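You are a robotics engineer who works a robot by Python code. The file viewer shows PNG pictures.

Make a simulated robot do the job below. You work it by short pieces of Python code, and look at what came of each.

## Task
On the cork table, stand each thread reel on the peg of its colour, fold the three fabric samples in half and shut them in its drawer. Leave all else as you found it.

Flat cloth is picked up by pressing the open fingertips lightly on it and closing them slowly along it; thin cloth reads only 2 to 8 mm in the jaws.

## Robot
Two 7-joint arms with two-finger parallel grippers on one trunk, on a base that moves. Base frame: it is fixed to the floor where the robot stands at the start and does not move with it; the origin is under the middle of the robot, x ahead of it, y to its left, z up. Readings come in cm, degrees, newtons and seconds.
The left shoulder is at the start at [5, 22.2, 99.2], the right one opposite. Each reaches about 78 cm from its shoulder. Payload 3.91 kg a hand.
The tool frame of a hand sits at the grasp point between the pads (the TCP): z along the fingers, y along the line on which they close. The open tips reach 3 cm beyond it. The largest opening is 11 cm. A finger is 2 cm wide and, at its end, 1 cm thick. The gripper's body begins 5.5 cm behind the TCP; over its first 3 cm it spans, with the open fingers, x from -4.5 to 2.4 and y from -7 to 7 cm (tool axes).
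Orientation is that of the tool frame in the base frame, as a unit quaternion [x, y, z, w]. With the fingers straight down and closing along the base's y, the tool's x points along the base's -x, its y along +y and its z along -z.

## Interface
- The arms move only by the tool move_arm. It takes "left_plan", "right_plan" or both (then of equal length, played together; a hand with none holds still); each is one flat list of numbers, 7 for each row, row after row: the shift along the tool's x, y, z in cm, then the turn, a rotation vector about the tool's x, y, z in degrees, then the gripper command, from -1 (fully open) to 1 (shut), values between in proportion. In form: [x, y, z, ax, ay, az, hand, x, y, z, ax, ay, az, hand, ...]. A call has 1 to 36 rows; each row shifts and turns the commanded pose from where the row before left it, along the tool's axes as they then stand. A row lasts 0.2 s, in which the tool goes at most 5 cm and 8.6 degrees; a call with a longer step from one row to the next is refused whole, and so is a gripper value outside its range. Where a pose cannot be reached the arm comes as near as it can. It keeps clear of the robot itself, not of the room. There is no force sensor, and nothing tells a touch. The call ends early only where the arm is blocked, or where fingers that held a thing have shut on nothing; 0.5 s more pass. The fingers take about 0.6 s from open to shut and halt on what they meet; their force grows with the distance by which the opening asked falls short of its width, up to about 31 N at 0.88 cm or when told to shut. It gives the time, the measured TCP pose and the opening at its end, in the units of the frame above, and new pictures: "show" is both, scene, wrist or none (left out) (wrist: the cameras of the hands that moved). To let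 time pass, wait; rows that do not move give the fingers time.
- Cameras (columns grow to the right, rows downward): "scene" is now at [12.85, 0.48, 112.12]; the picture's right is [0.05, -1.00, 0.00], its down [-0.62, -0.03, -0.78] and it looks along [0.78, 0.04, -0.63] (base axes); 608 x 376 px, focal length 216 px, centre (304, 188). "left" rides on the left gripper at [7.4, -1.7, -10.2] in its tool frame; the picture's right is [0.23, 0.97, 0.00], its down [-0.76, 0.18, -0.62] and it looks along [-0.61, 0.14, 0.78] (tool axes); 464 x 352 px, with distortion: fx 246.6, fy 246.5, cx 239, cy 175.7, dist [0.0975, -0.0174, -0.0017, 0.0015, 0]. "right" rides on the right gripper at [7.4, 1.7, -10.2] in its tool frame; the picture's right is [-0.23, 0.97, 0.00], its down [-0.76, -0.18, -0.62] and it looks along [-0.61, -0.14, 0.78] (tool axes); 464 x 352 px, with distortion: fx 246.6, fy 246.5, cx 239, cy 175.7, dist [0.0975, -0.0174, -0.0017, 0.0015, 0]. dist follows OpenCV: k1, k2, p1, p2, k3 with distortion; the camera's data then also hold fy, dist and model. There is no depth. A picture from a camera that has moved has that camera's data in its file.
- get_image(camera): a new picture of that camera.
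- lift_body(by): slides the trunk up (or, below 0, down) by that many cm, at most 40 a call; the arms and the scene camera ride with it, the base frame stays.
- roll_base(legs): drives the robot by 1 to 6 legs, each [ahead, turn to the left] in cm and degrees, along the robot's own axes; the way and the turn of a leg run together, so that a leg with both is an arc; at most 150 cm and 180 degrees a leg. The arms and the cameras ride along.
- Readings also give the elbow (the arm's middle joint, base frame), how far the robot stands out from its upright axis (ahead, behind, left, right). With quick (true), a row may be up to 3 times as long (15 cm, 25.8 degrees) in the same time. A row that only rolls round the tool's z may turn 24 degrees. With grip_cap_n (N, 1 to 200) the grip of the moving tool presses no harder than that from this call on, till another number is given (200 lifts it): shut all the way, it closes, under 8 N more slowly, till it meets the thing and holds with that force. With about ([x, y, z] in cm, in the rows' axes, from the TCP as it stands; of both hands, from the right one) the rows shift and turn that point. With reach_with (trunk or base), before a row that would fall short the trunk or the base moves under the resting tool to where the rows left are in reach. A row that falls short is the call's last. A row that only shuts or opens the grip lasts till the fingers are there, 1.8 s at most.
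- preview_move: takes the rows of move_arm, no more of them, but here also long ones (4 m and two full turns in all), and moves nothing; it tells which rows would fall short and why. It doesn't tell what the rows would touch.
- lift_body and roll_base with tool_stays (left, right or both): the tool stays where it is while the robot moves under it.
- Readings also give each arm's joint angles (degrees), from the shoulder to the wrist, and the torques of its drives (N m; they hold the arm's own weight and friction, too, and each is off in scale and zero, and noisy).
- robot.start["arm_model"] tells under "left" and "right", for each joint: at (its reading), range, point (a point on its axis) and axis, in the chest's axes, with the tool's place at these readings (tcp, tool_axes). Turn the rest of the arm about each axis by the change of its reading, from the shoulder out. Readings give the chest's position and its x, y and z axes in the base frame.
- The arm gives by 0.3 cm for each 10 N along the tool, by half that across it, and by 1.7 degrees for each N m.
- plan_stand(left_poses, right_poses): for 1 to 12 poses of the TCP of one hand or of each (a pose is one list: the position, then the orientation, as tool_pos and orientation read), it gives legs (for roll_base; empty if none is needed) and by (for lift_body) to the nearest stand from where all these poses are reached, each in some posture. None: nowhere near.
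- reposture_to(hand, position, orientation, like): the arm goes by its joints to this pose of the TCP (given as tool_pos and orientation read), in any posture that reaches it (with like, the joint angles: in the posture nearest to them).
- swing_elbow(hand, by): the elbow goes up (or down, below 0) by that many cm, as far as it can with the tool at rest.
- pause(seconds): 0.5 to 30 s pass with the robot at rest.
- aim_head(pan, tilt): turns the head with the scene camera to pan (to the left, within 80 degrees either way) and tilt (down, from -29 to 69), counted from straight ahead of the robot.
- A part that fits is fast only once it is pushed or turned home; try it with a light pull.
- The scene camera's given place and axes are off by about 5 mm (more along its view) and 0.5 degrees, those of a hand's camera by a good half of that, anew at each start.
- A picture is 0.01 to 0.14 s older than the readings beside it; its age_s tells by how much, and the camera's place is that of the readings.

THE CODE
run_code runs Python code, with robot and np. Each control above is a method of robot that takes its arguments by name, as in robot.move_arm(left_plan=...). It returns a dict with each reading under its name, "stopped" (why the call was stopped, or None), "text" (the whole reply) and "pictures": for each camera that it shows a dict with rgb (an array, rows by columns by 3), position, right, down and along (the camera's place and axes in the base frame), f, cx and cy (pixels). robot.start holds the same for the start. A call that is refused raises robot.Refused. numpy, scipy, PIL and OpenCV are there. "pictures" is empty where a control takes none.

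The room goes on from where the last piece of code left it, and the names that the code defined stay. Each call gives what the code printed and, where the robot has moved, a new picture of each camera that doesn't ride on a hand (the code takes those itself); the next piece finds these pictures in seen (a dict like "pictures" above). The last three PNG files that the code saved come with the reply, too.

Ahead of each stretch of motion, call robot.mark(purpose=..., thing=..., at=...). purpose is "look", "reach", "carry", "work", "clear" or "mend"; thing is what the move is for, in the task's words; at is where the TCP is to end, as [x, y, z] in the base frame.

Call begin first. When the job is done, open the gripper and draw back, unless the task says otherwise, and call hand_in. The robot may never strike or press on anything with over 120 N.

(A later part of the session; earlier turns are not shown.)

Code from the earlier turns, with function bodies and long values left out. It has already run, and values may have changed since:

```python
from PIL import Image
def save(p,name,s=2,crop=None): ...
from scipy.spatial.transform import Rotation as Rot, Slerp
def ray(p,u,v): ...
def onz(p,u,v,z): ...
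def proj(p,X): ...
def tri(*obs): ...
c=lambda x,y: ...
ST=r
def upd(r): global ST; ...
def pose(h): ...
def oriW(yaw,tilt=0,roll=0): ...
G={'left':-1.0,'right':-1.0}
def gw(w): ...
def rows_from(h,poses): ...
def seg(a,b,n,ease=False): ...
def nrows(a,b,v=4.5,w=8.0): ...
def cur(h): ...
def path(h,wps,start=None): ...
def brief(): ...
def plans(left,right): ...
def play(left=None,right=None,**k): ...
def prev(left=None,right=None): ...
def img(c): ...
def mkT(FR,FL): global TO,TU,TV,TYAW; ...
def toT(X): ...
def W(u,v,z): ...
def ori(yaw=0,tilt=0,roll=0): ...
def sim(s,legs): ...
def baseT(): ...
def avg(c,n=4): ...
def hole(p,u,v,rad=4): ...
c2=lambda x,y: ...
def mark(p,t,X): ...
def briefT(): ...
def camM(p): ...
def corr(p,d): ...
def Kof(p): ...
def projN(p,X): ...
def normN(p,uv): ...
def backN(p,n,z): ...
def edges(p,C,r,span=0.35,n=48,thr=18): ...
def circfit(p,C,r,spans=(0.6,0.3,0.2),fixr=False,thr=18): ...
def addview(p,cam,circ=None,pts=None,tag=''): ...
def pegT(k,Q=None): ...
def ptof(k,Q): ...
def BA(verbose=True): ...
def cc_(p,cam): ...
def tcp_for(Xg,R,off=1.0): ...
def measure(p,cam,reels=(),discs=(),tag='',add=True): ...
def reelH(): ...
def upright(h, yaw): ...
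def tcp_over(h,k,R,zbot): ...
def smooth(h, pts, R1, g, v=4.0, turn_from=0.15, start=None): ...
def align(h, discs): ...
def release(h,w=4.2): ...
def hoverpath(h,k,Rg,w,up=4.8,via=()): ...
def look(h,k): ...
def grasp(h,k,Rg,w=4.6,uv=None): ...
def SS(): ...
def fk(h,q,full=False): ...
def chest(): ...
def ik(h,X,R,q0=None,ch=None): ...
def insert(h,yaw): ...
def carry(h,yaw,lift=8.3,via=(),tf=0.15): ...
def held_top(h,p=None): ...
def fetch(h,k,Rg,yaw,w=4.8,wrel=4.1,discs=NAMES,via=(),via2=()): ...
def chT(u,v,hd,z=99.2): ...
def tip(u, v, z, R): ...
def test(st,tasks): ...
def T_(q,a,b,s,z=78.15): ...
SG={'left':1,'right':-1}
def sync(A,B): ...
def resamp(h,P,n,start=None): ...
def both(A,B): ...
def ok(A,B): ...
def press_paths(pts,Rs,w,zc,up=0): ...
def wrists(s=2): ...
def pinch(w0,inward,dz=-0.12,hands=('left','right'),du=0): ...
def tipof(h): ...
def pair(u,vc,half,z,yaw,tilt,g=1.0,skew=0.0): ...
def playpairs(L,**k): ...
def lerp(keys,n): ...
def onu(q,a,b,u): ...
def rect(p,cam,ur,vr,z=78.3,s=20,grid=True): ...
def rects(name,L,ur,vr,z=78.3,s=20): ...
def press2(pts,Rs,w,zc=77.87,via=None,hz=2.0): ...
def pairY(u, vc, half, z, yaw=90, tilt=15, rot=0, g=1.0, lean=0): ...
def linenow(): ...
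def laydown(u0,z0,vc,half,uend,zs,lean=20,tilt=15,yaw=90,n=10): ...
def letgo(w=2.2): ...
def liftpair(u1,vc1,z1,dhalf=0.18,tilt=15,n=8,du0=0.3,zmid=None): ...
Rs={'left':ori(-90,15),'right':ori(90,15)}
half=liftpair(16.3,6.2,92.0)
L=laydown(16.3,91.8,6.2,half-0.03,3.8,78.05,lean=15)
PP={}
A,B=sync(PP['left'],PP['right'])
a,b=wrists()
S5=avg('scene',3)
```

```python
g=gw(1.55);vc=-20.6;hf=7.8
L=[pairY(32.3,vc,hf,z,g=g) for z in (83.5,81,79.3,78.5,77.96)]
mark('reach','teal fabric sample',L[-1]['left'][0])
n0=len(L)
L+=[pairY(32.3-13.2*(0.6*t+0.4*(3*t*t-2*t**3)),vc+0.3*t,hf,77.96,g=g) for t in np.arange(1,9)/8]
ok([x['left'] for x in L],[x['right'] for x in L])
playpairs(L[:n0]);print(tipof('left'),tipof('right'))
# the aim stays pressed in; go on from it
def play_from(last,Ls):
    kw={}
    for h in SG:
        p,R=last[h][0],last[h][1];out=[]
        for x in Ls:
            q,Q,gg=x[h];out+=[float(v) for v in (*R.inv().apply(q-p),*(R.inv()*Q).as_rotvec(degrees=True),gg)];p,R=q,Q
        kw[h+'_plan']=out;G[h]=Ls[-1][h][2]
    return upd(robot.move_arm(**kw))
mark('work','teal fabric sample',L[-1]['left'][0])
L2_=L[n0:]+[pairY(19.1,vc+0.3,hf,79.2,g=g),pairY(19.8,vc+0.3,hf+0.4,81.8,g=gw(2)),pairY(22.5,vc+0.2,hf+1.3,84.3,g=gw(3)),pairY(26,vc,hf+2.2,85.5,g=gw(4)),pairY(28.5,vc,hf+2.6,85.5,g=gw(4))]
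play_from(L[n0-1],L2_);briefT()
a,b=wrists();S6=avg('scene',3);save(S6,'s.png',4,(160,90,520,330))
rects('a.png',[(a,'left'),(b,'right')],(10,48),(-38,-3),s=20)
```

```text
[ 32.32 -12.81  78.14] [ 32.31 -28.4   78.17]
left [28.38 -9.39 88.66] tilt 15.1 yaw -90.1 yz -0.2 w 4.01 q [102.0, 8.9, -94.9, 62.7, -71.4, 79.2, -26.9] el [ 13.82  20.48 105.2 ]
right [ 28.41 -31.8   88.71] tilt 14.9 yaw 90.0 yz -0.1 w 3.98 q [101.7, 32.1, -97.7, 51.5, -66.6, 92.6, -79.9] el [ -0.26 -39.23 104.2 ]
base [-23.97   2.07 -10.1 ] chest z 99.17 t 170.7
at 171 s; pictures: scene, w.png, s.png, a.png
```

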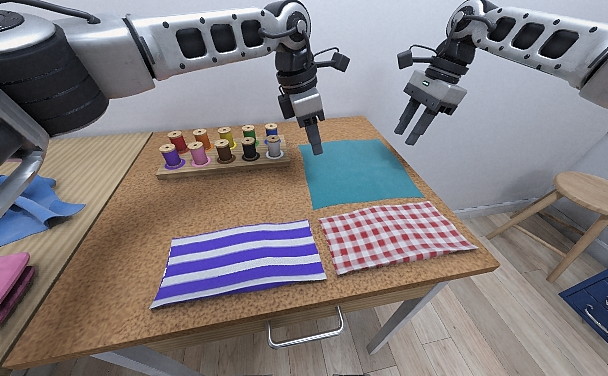

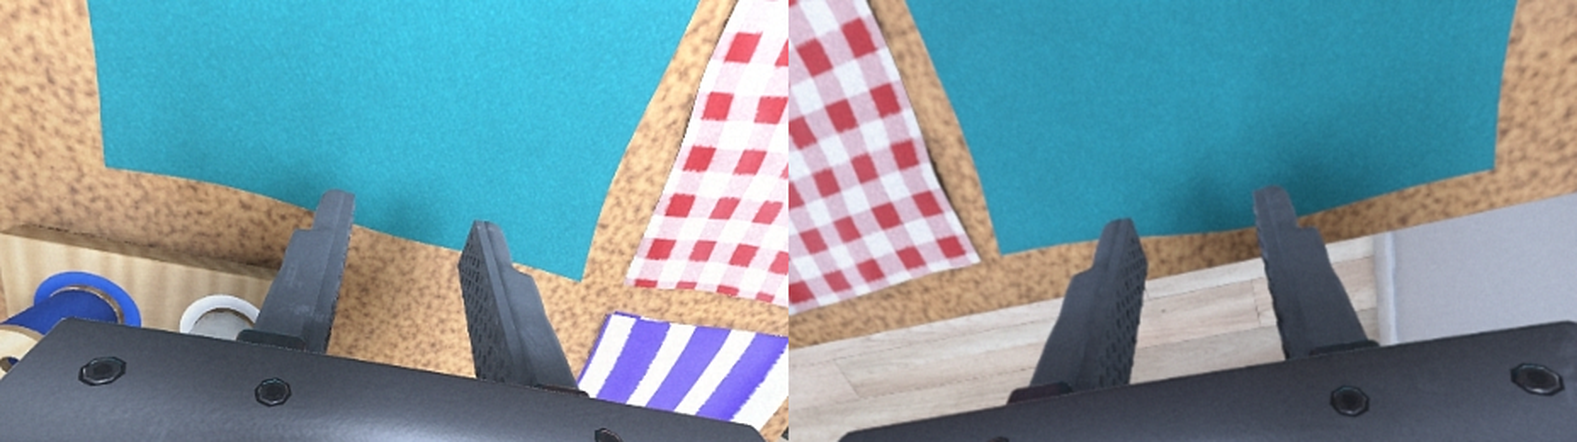

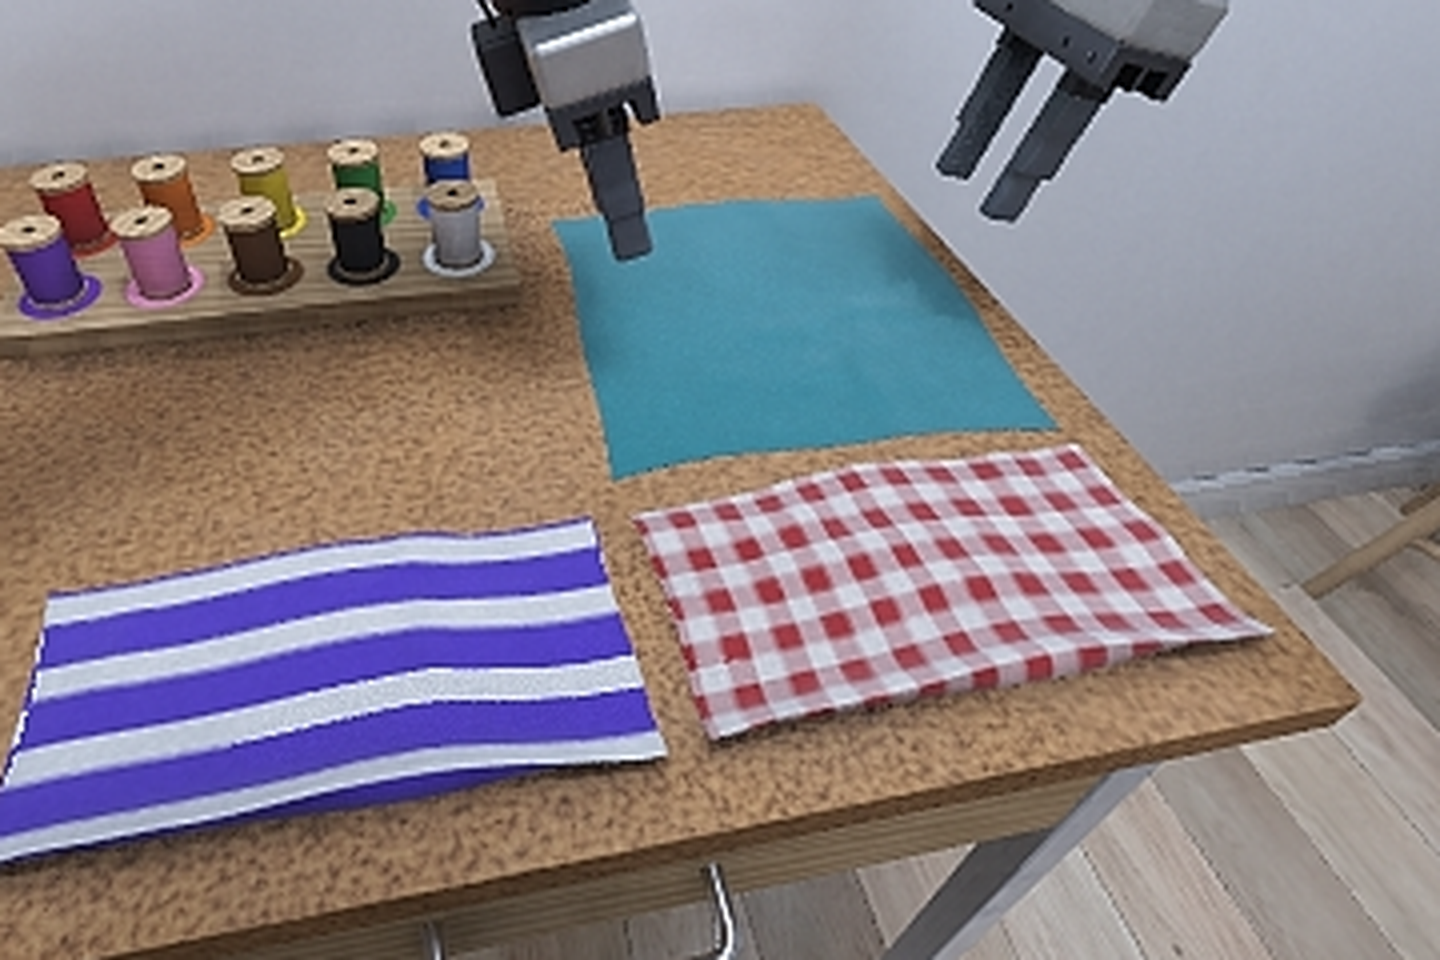

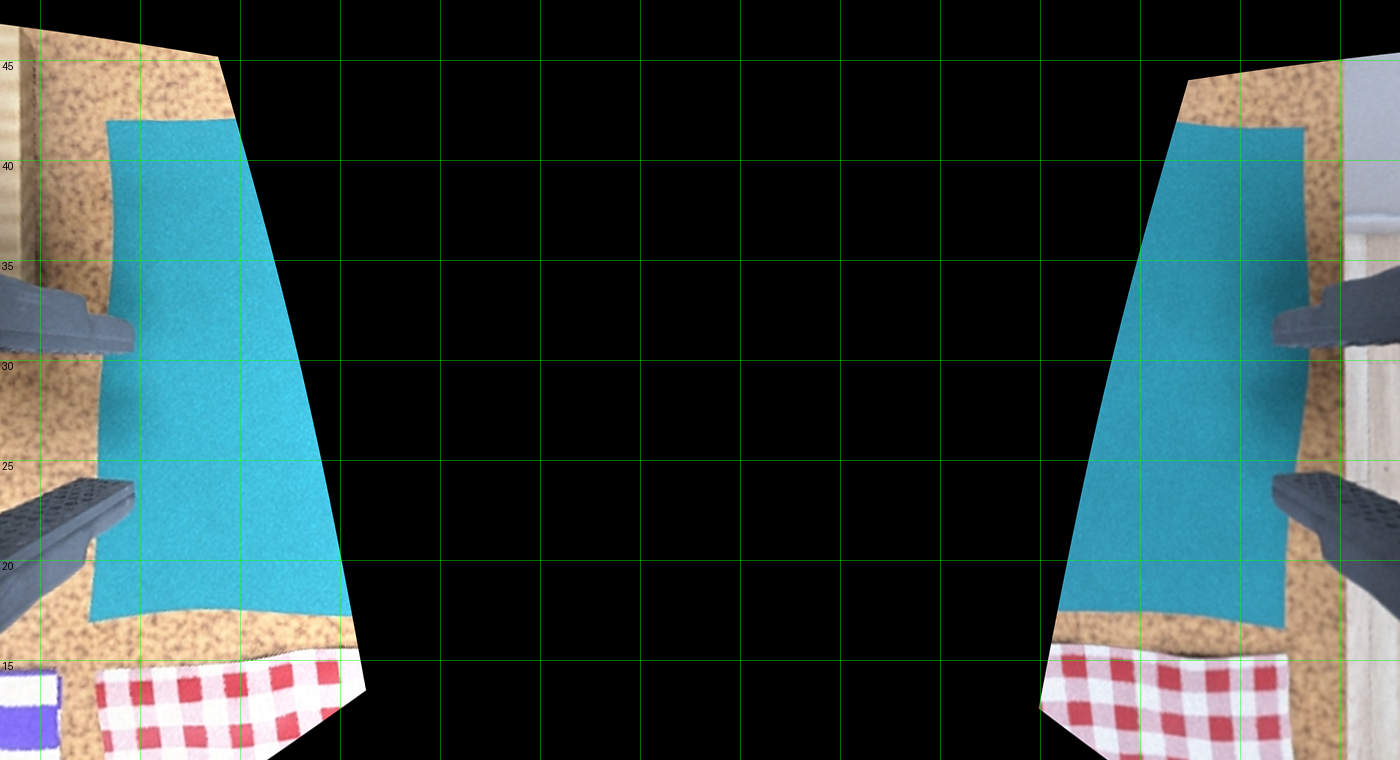

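```python
Rs={'left':ori(-91,15),'right':ori(89,15)}
mark('reach','teal fabric sample',tip(29.65,-10,78,Rs['left']))
TT=press2({'left':(29.65,-10.0),'right':(29.2,-31.0)},Rs,4.0)
mark('work','teal fabric sample',pose('left')[0])
pinch(4.0,0,dz=0)
a,b=wrists();Image.open('w.png').save('w0.png')
assert min(ST['left_grip_width'],ST['right_grip_width'])>0.1
u0,v0,half,rot=linenow();half+=0.15;PP={}
for h in SG:
    R=ori(-SG[h]*90,15);p=pose(h)[0]
    PP[h]=[(x,y,1.0) for x,y,_ in smooth(h,[tip(29.3,v0+SG[h]*half,90.0,R),tip(29.2,v0+4+SG[h]*half,92.3,R),tip(29.6,6.2+SG[h]*half,92.2,R)],R,1.0,3.0,0.0)]
A,B=both(PP['left'],PP['right']);ok(A,B);print([round(float(np.linalg.norm(x[0]-y[0])),2) for x,y in zip(A,B)])
play(A,B);print(tipof('left'),tipof('right'),ST['left_grip_width'],ST['right_grip_width'])
a,b=wrists();save(img('scene'),'s.png',6,(140,70,350,250))
```

```text
left off [-0.03 -0.03  0.28] tip [ 29.63 -10.04  78.15]
right off [0.01 0.06 0.31] tip [ 29.24 -30.95  78.18]
left w 0.19 off [ 0.01  0.03 -0.01] [13.55, 0.14, 1.75, 0.72, 0.19, -0.17, -0.02]
right w 0.18 off [-0.05  0.01 -0.01] [12.04, -0.45, 2.89, -1.06, 0.09, -0.24, 0.03]
[22.53, 22.58, 22.64, 22.7, 22.74, 22.74, 22.74, 22.75, 22.75, 22.76, 22.76, 22.76, 22.77, 22.77, 22.77]
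[29.53 16.75 92.06] [29.72 -4.35 91.94] 0.19 0.18
at 179 s; pictures: scene, w0.png, w.png, s.png
```

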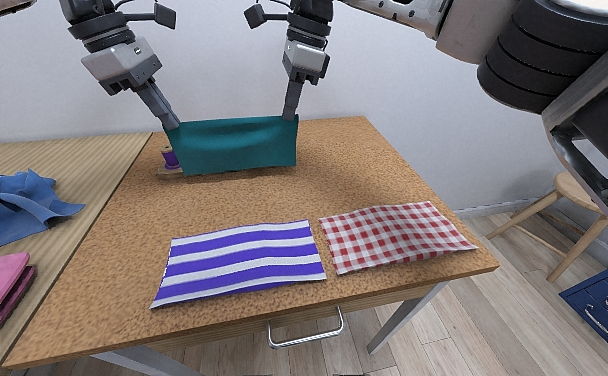

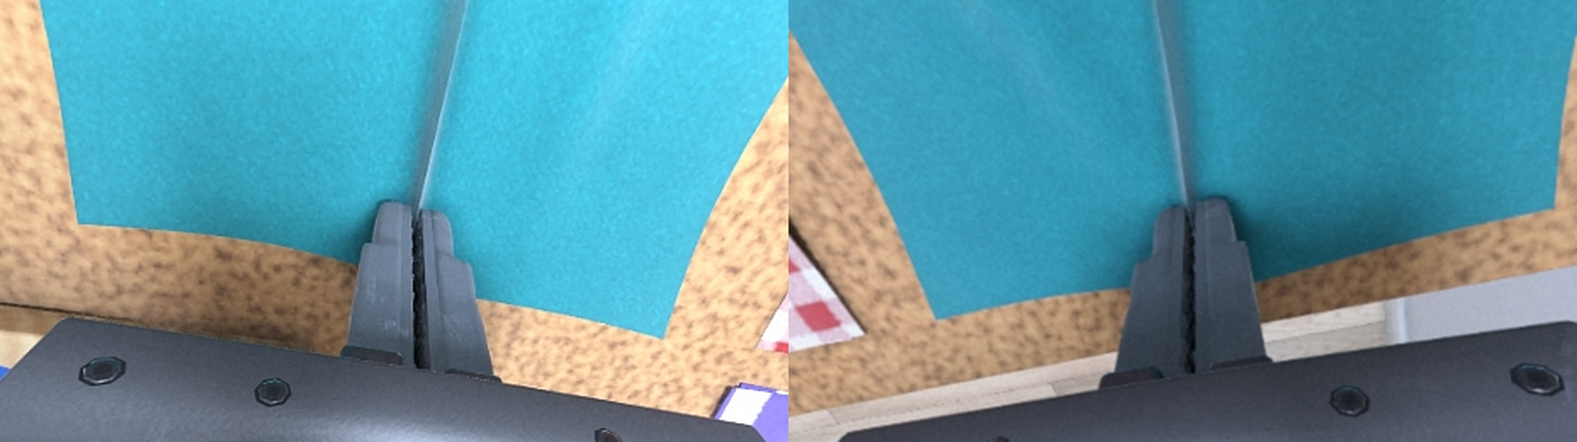

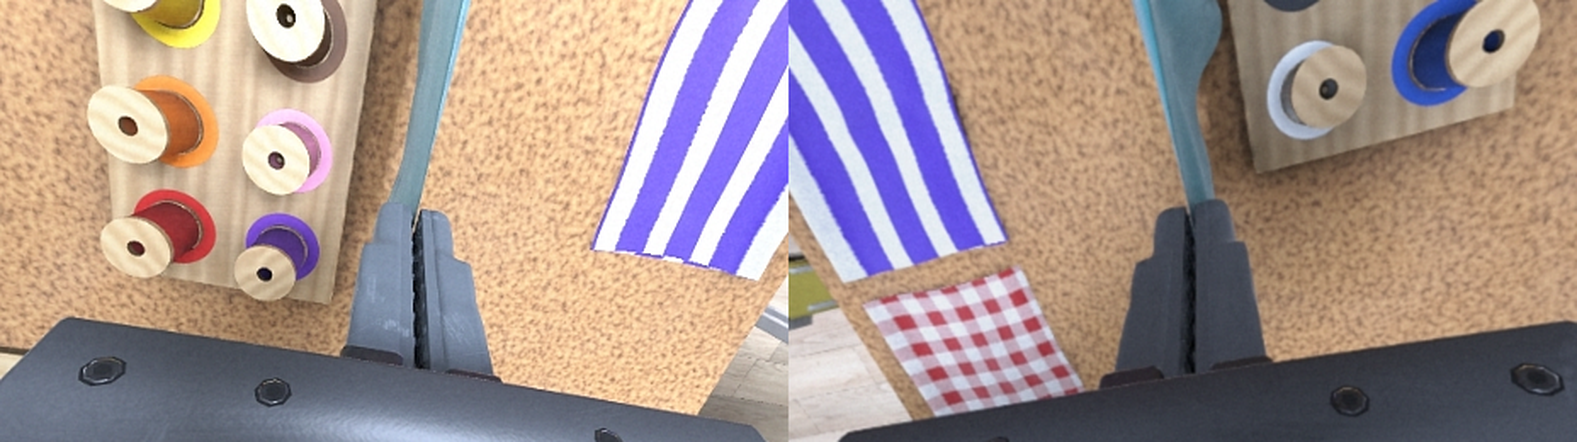

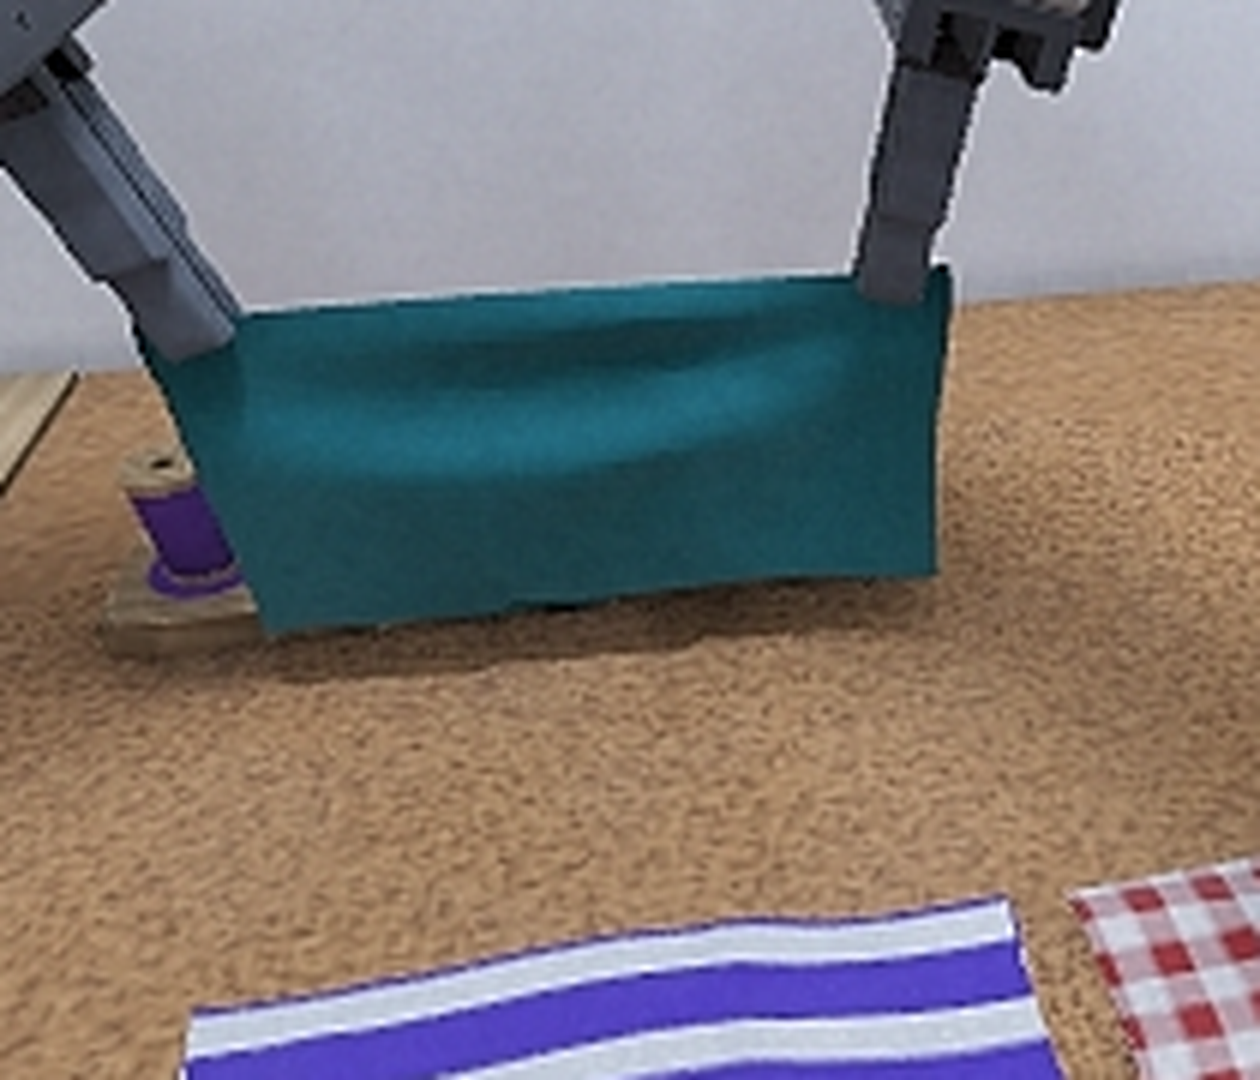

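```python
half=10.58
L=laydown(29.6,92.0,6.2,half,17.6,78.05,lean=15)
mark('work','teal fabric sample',L[-1]['left'][0])
playpairs(L);print(tipof('left'),tipof('right'))
mark('clear','teal fabric sample',pose('left')[0]+[0,0,6])
letgo()
playpairs([pairY(u,6.2,half,z,lean=l,tilt=t,g=gw(w)) for u,z,l,t,w in ((17.4,80.8,10,15,2.2),(17.2,83.6,4,13,2.6),(17.2,86,0,10,2.8))])
mark('reach','drawer handle',W(-1,3,89))
r=upd(robot.roll_base(legs=[[-19,10]]));briefT()
a,b=wrists();S7=avg('scene',3);save(S7,'s.png',2.5)
```

```text
[17.58 16.73 79.05] [17.72 -4.44 79.02]
left [-5.14 25.85 89.06] tilt 10.1 yaw -80.6 yz -0.2 w 2.83 q [110.9, 63.0, -96.8, 117.6, -71.9, 86.9, -25.3] el [-23.59  51.44 104.2 ]
right [-1.45  4.01 89.14] tilt 9.8 yaw 100.2 yz -0.2 w 2.88 q [111.6, 17.9, -100.4, 93.0, -64.8, 77.2, -28.8] el [-11.4  -25.99 109.3 ]
base [-43.18   3.82  -0.4 ] chest z 99.02 t 185.0
at 185 s; pictures: scene, w.png, s.png
```

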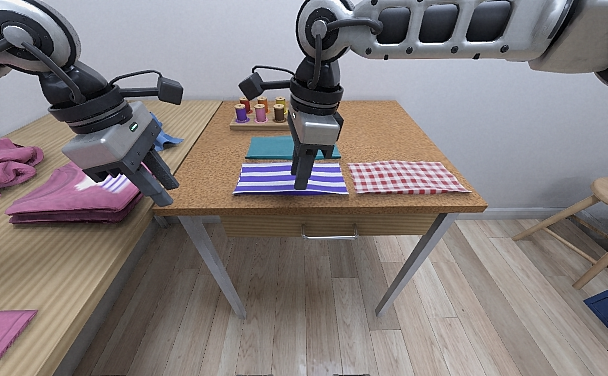

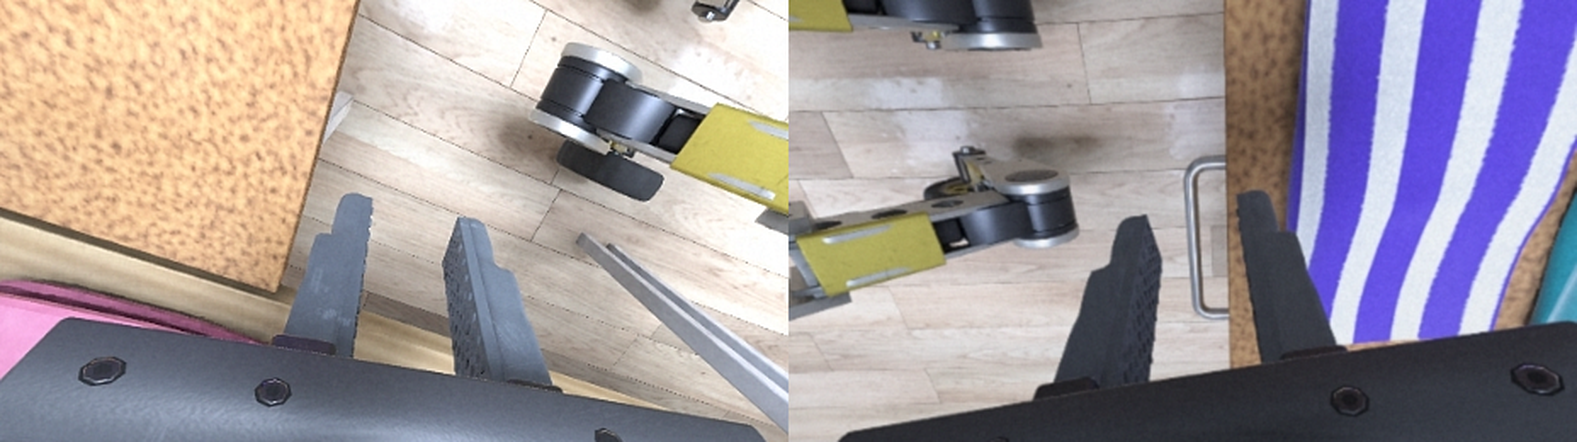

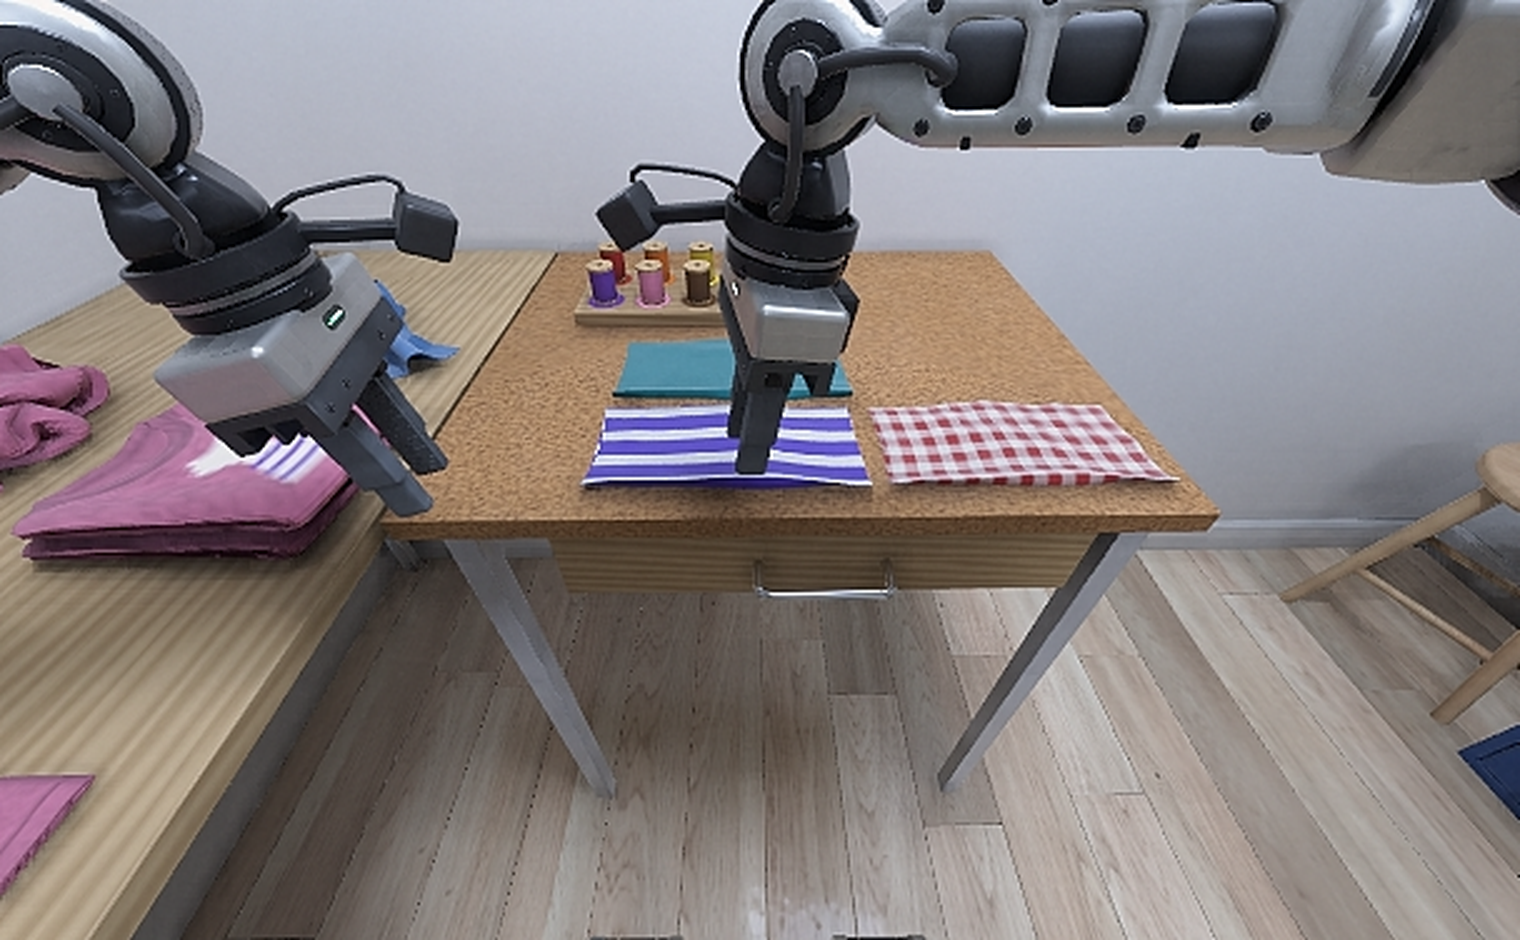

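```python
qs,qb=cc_(S7,'scene'),cc_(b,'right');HB=b
save(S7,'s.png',10,(280,205,380,250));save(b,'r.png',6,(200,75,300,205))
for n,o in dict(L=[(qs,761/2.5,593/2.5),(qb,(1193-788.8)/1.7,166/1.7)],R=[(qs,890/2.5,592/2.5),(qb,(1198-788.8)/1.7,311/1.7)]).items():
    X,e=tri(*o);print(n,toT(X),e)
print('table edge',toT(onz(qb,(1226-788.8)/1.7,200/1.7,78.03)),toT(onz(qs,800/2.5,517/2.5,78.03)))
print('front low corners at u=1',onu(qs,568/2.5,591/2.5,1),onu(qs,1062/2.5,588/2.5,1),'roots',onu(qs,758/2.5,563/2.5,1),onu(qs,887/2.5,562/2.5,1),'top underside',onu(qs,800/2.5,535/2.5,-0.2))
```

```text
L [-2.46  3.25 70.58] [0.1, 0.1]
R [-2.61 -8.19 70.79] [0.13, 0.13]
table edge [-0.39  3.08 78.03] [-0.11 -0.06 78.03]
front low corners at u=1 [ 1.   22.21 66.09] [  1.   -26.95  66.26] roots [ 1.    3.4  70.45] [ 1.   -8.74 70.54] top underside [-0.2  -0.17 75.85]
at 185 s; pictures: s.png, r.png
```

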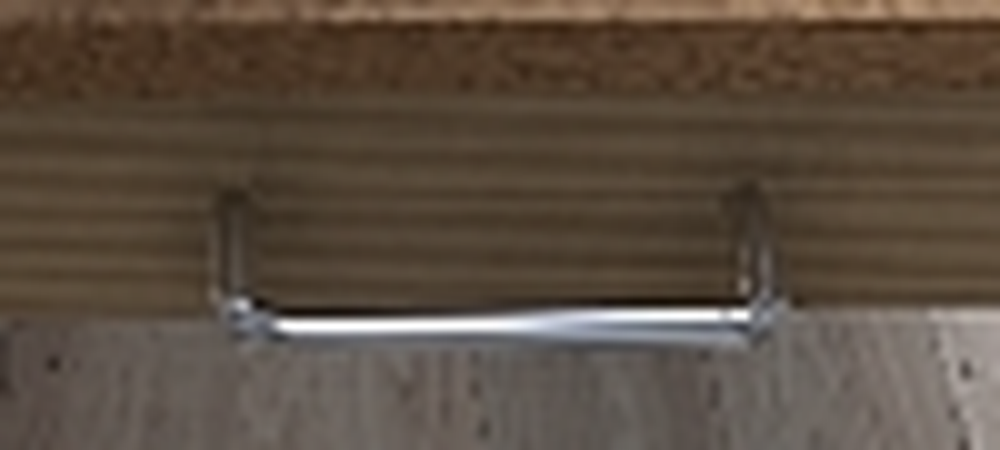

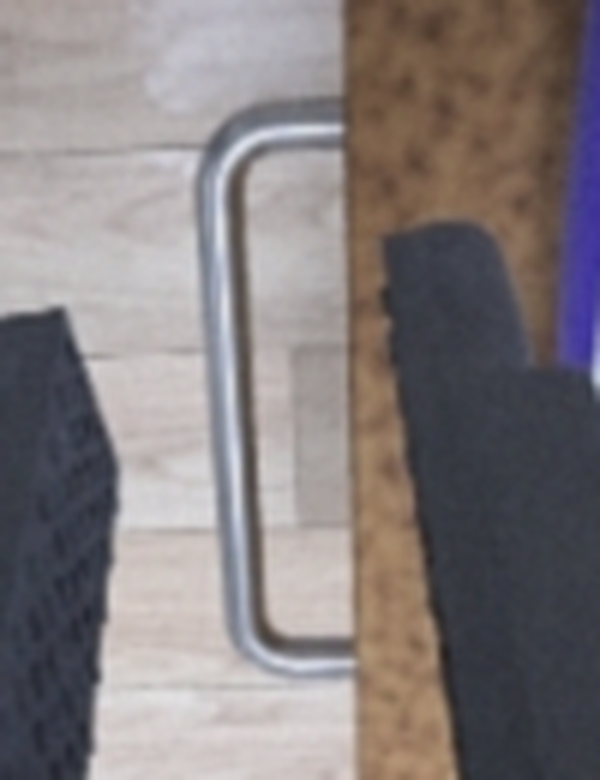

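```python
print(toT(onz(qb,200+232/6,75+400/6,70.7)))
def hpose(u,lean,w,back=0,v=-2.6,z=70.7,yaw=90):
    R=Rot.from_rotvec(-np.radians(lean)*np.r_[TV,0])*ori(yaw,0);return (W(u,v,z)-R.apply([0,0,1.3+back]),R,gw(w))
UH=-2.75
T=hpose(UH,22,2.6,7.0)
P=smooth('right',[hpose(UH,22,2.6,13)[0],T[0]],T[1],gw(2.6),3.5,0)+[hpose(UH,22,2.6,b_) for b_ in (4.3,2.0,0.6,0)]
Pull=[hpose(UH-d,22-22*min(1,max(0,(d-3)/14)),1.6) for d in (0,0.6,1.5,3,5,7.5,10,12.5,15,17.3,19.2,20.5,21.2)]
ok(None,P+Pull)
mark('reach','drawer handle',P[-1][0])
play(None,P);briefT();t0=np.array(ST['right_joint torques']);print(t0,toT(pose('right')[0])-toT(P[-1][0]))
save(img('right'),'r0.png',2)
mark('work','drawer',Pull[-1][0])
play(None,Pull[:7]);briefT();print(ST['right_joint torques'],toT(pose('right')[0])-toT(Pull[6][0]))
save(img('right'),'r.png',2);save(img('scene'),'s.png',2.5)
```

```text
[-2.64 -1.99 70.7 ]
left [-5.2  25.86 89.04] tilt 10.1 yaw -80.6 yz -0.2 w 2.83 q [110.8, 63.0, -96.9, 117.7, -72.0, 86.8, -25.3] el [-23.72  51.5  104.3 ]
right [-3.28 -2.61 71.92] tilt 21.9 yaw 90.1 yz 21.9 w 2.58 q [103.9, 19.7, -124.3, 117.9, -116.7, 61.9, 16.8] el [-10.53 -27.16 104.9 ]
base [-43.24   3.83  -0.3 ] chest z 99.1 t 187.4
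[10.96  0.55  3.83 -0.64 -0.54  0.01  0.04] [-0.05 -0.01  0.01]
left [-5.16 25.82 89.03] tilt 10.1 yaw -80.6 yz -0.2 w 2.83 q [110.7, 63.0, -96.9, 117.7, -72.1, 86.7, -25.3] el [-23.72  51.5  104.3 ]
right [-12.47  -2.61  72.21] tilt 12.2 yaw 90.0 yz 12.2 w 1.74 q [104.2, 18.9, -122.0, 129.8, -109.7, 65.6, 24.3] el [-10.49 -26.72 105.1 ]
base [-43.24   3.82  -0.4 ] chest z 99.14 t 189.3
[5.23, -2.75, 3.04, 4.63, 2.19, -1.58, 0.07] [ 0.53 -0.01  0.23]
at 189 s; pictures: scene, r0.png, r.png, s.png
```

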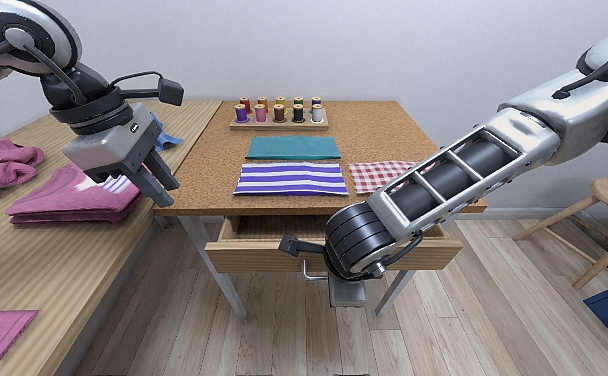

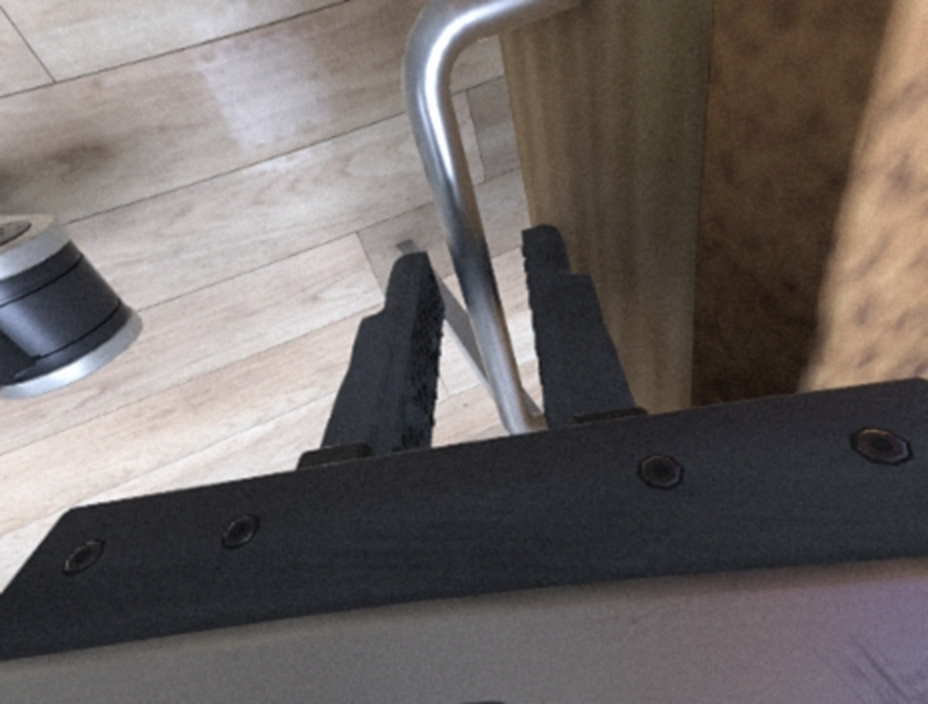

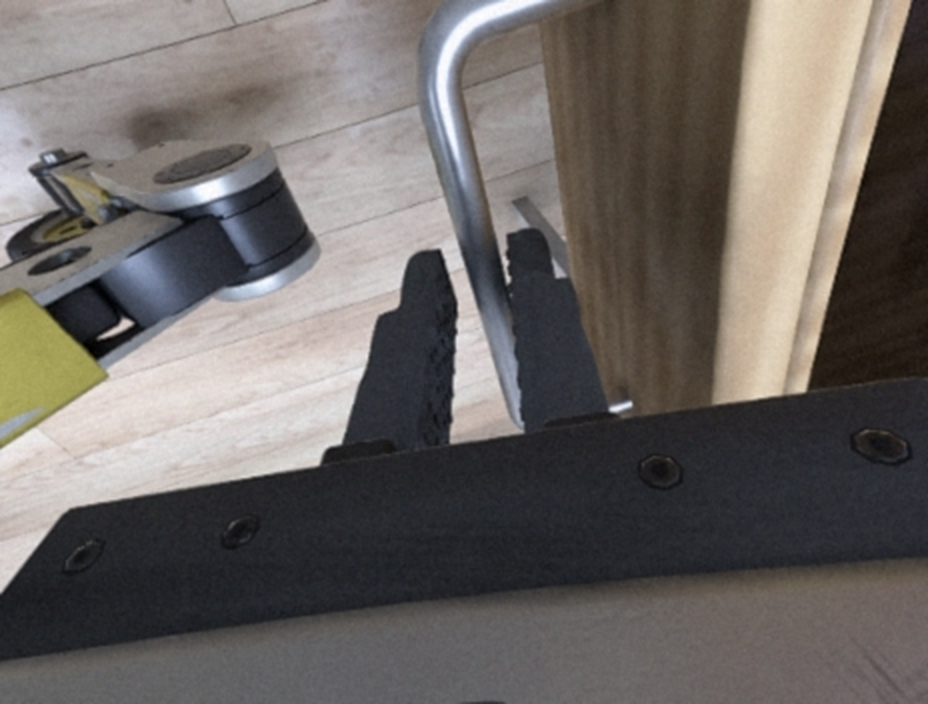

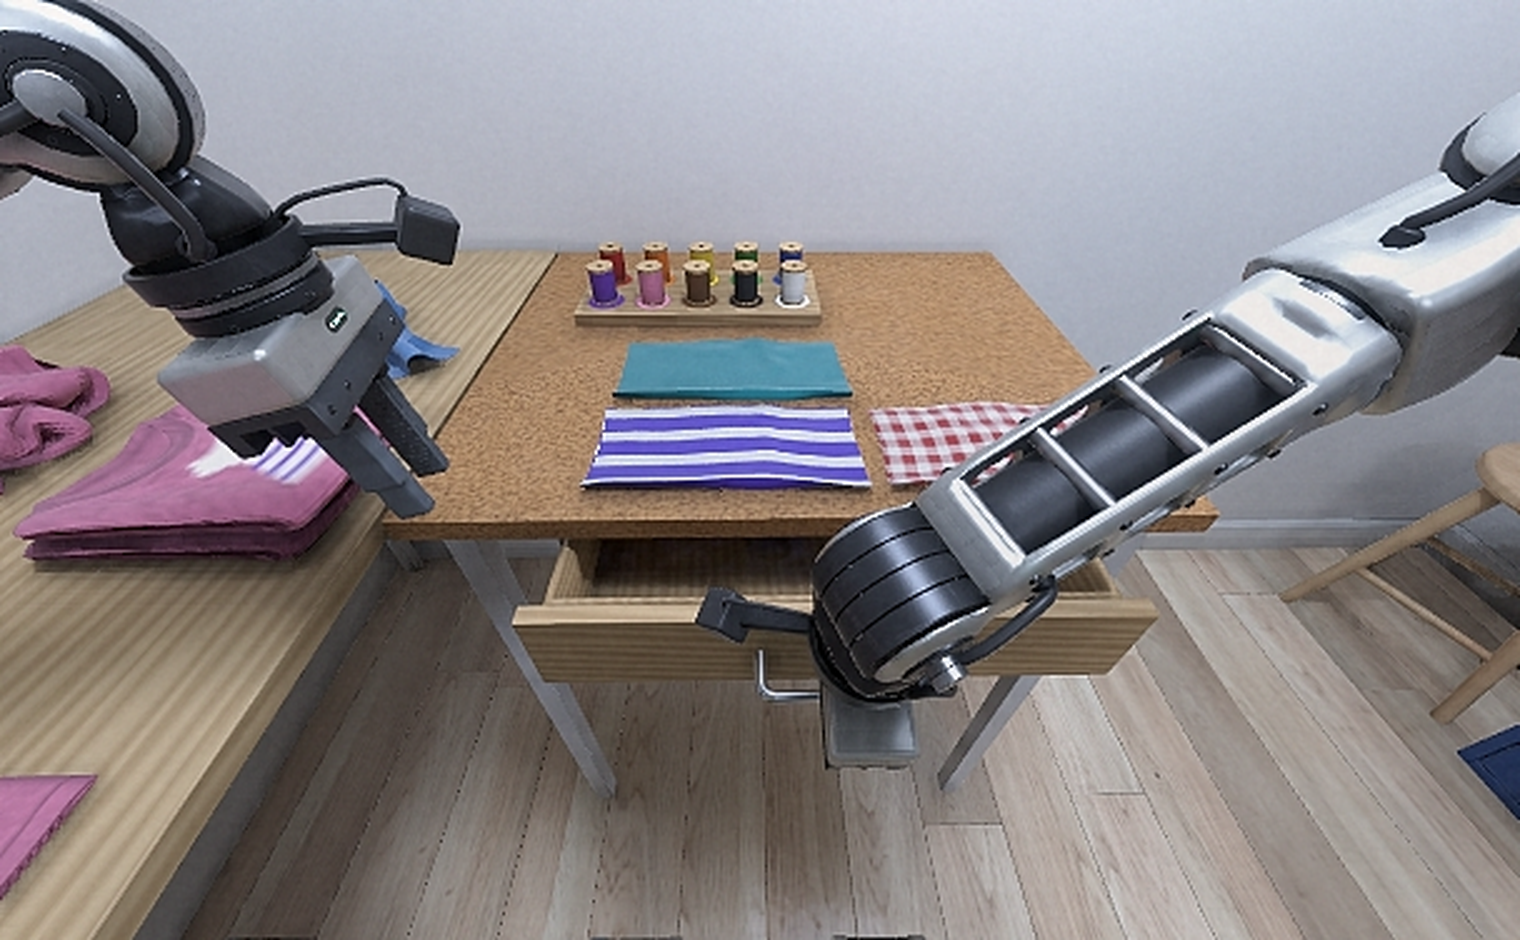

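```python
Pull2=[hpose(UH-d,l,1.6) for d,l in ((11.5,8.6),(14,5),(16.5,1.5),(19,-2),(21,-4),(22.4,-5),(23.0,-5))]
ok(None,Pull2)
def play1_from(h,last,P,**k):
    p,R=last[0],last[1];out=[]
    for q,Q,gg in P:
        out+=[float(v) for v in (*R.inv().apply(q-p),*(R.inv()*Q).as_rotvec(degrees=True),gg)];p,R=q,Q
    G[h]=P[-1][2];return upd(robot.move_arm(**{h+'_plan':out},**k))
play1_from('right',Pull[6],Pull2);briefT();print(ST['right_joint torques'],toT(pose('right')[0])-toT(Pull2[-1][0]))
b=avg('right',2);save(b,'r.png',2);S8=avg('scene',3);save(S8,'s.png',2.5)
```

```text
left [-5.17 25.86 89.02] tilt 10.1 yaw -80.6 yz -0.0 w 2.83 q [110.7, 63.0, -96.9, 117.7, -72.1, 86.8, -25.3] el [-23.72  51.5  104.3 ]
right [-25.17  -2.52  72.05] tilt 4.1 yaw 90.0 yz -4.0 w 1.72 q [98.7, 14.8, -118.2, 141.2, -101.6, 65.3, 35.5] el [ -9.49 -24.53 102.6 ]
base [-43.24   3.83  -0.3 ] chest z 99.12 t 190.9
[4.95, -2.21, 2.63, 4.92, 1.69, -1.56, 0.13] [0.47 0.08 0.05]
at 191 s; pictures: scene, r.png, s.png
```

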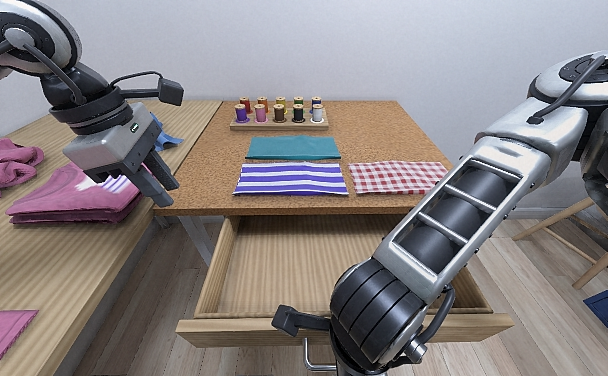

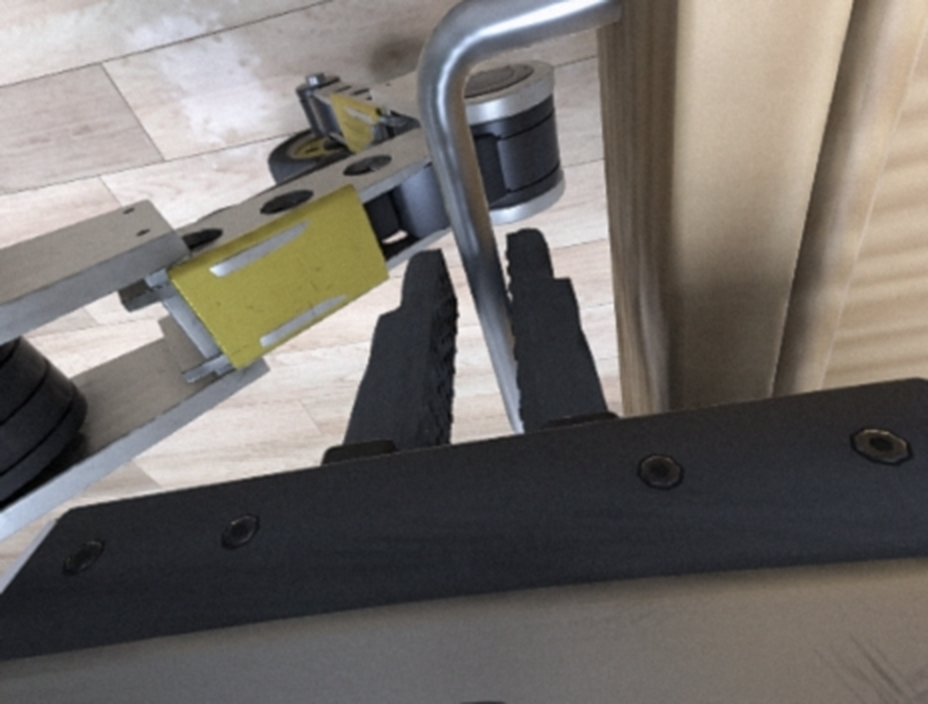

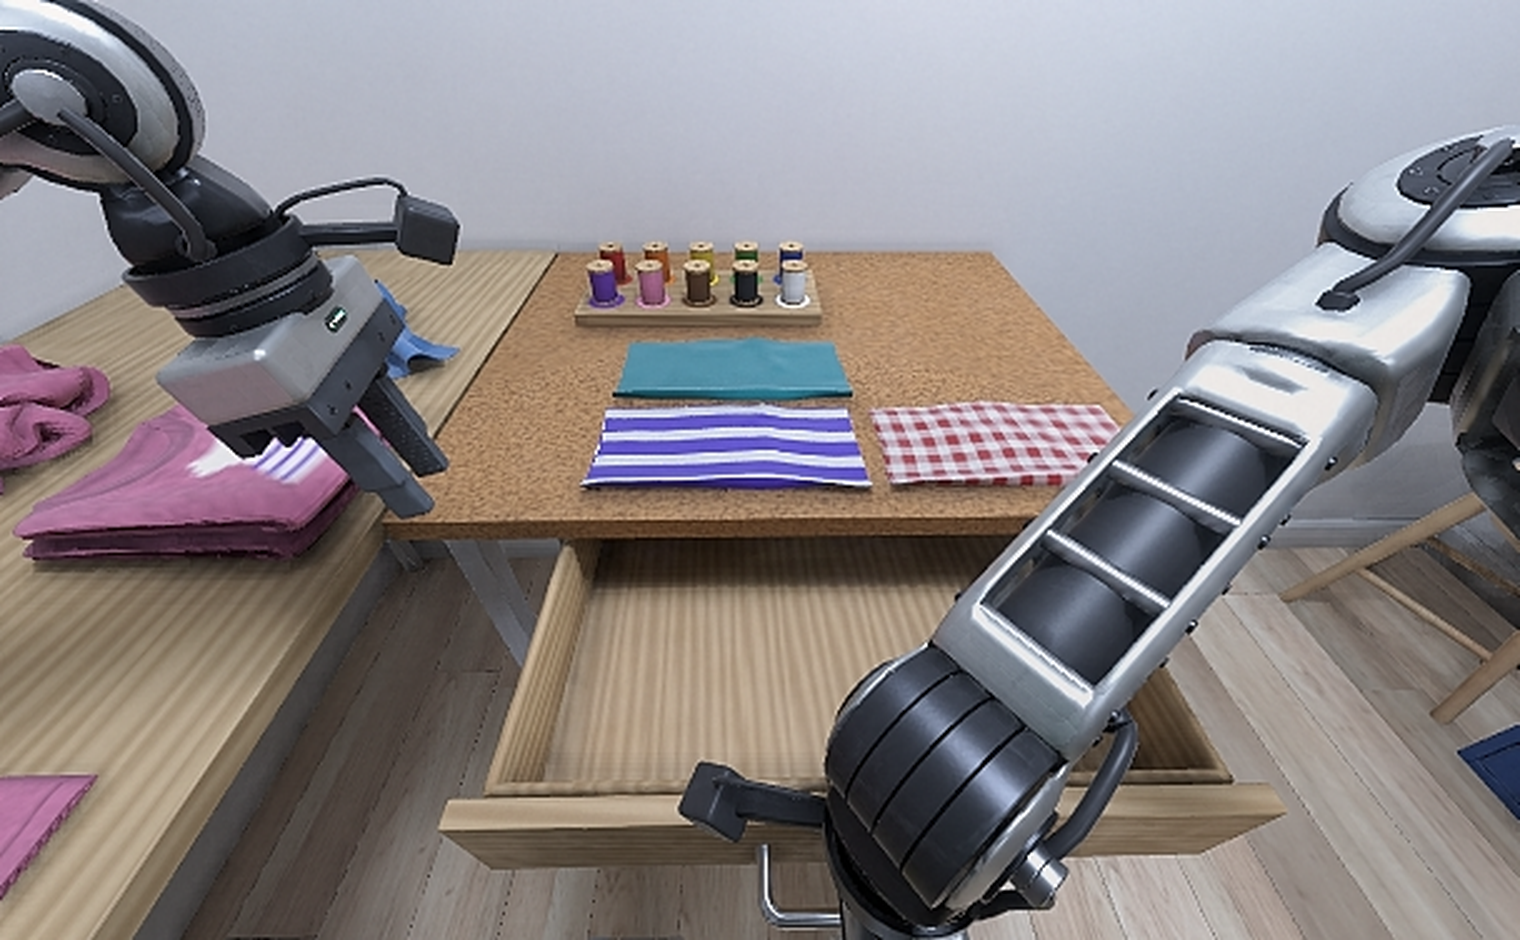

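```python
qs=cc_(S8,'scene')
def onv(q,a,b,v):
    o,d=ray(q,a,b);s=(v-toT(o)[1])/(d[:2]@TV);return toT(o+s*d)
print('panel top outer',onu(qs,440/2.5,830/2.5,-21.1),onu(qs,1285/2.5,812/2.5,-21.1),'bottom',onu(qs,493/2.5,869/2.5,-21.1),onu(qs,1200/2.5,853/2.5,-21.1))
print('panel top inner',toT(onz(qs,452/2.5,801/2.5,75.2)))
for z in (73,74,75): 
    A_=toT(onz(qs,500/2.5,783/2.5,z));B_=toT(onz(qs,573/2.5,542/2.5,z));print(z,'inner wall corner',A_,B_,toT(onz(qs,1216/2.5,769/2.5,z)),'floor',onv(qs,545/2.5,778/2.5,A_[1]),onv(qs,592/2.5,585/2.5,A_[1]))
save(S8,'s.png',7,(165,200,325,350))
rects('a.png',[(S6,'scene'),(S8,'scene')],(-2,33),(-36,22),s=13)
```

```text
panel top outer [-21.1   22.62  73.43] [-21.1  -27.09  75.59] bottom [-21.1   22.68  63.57] [-21.1  -27.31  66.31]
panel top inner [-20.07  21.66  75.2 ]
73 inner wall corner [-18.43  20.1   73.  ] [ 1.53 20.32 73.  ] [-17.92 -26.57  73.  ] floor [-15.6   20.1   65.09] [ 1.83 20.1  65.95]
74 inner wall corner [-18.75  19.67  74.  ] [ 0.7  19.89 74.  ] [-18.25 -25.78  74.  ] floor [-15.99  19.67  66.29] [ 0.99 19.67 67.13]
75 inner wall corner [-19.06  19.24  75.  ] [-0.14 19.46 75.  ] [-18.58 -24.99  75.  ] floor [-16.38  19.24  67.5 ] [ 0.14 19.24 68.32]
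at 191 s; pictures: s.png, a.png
```

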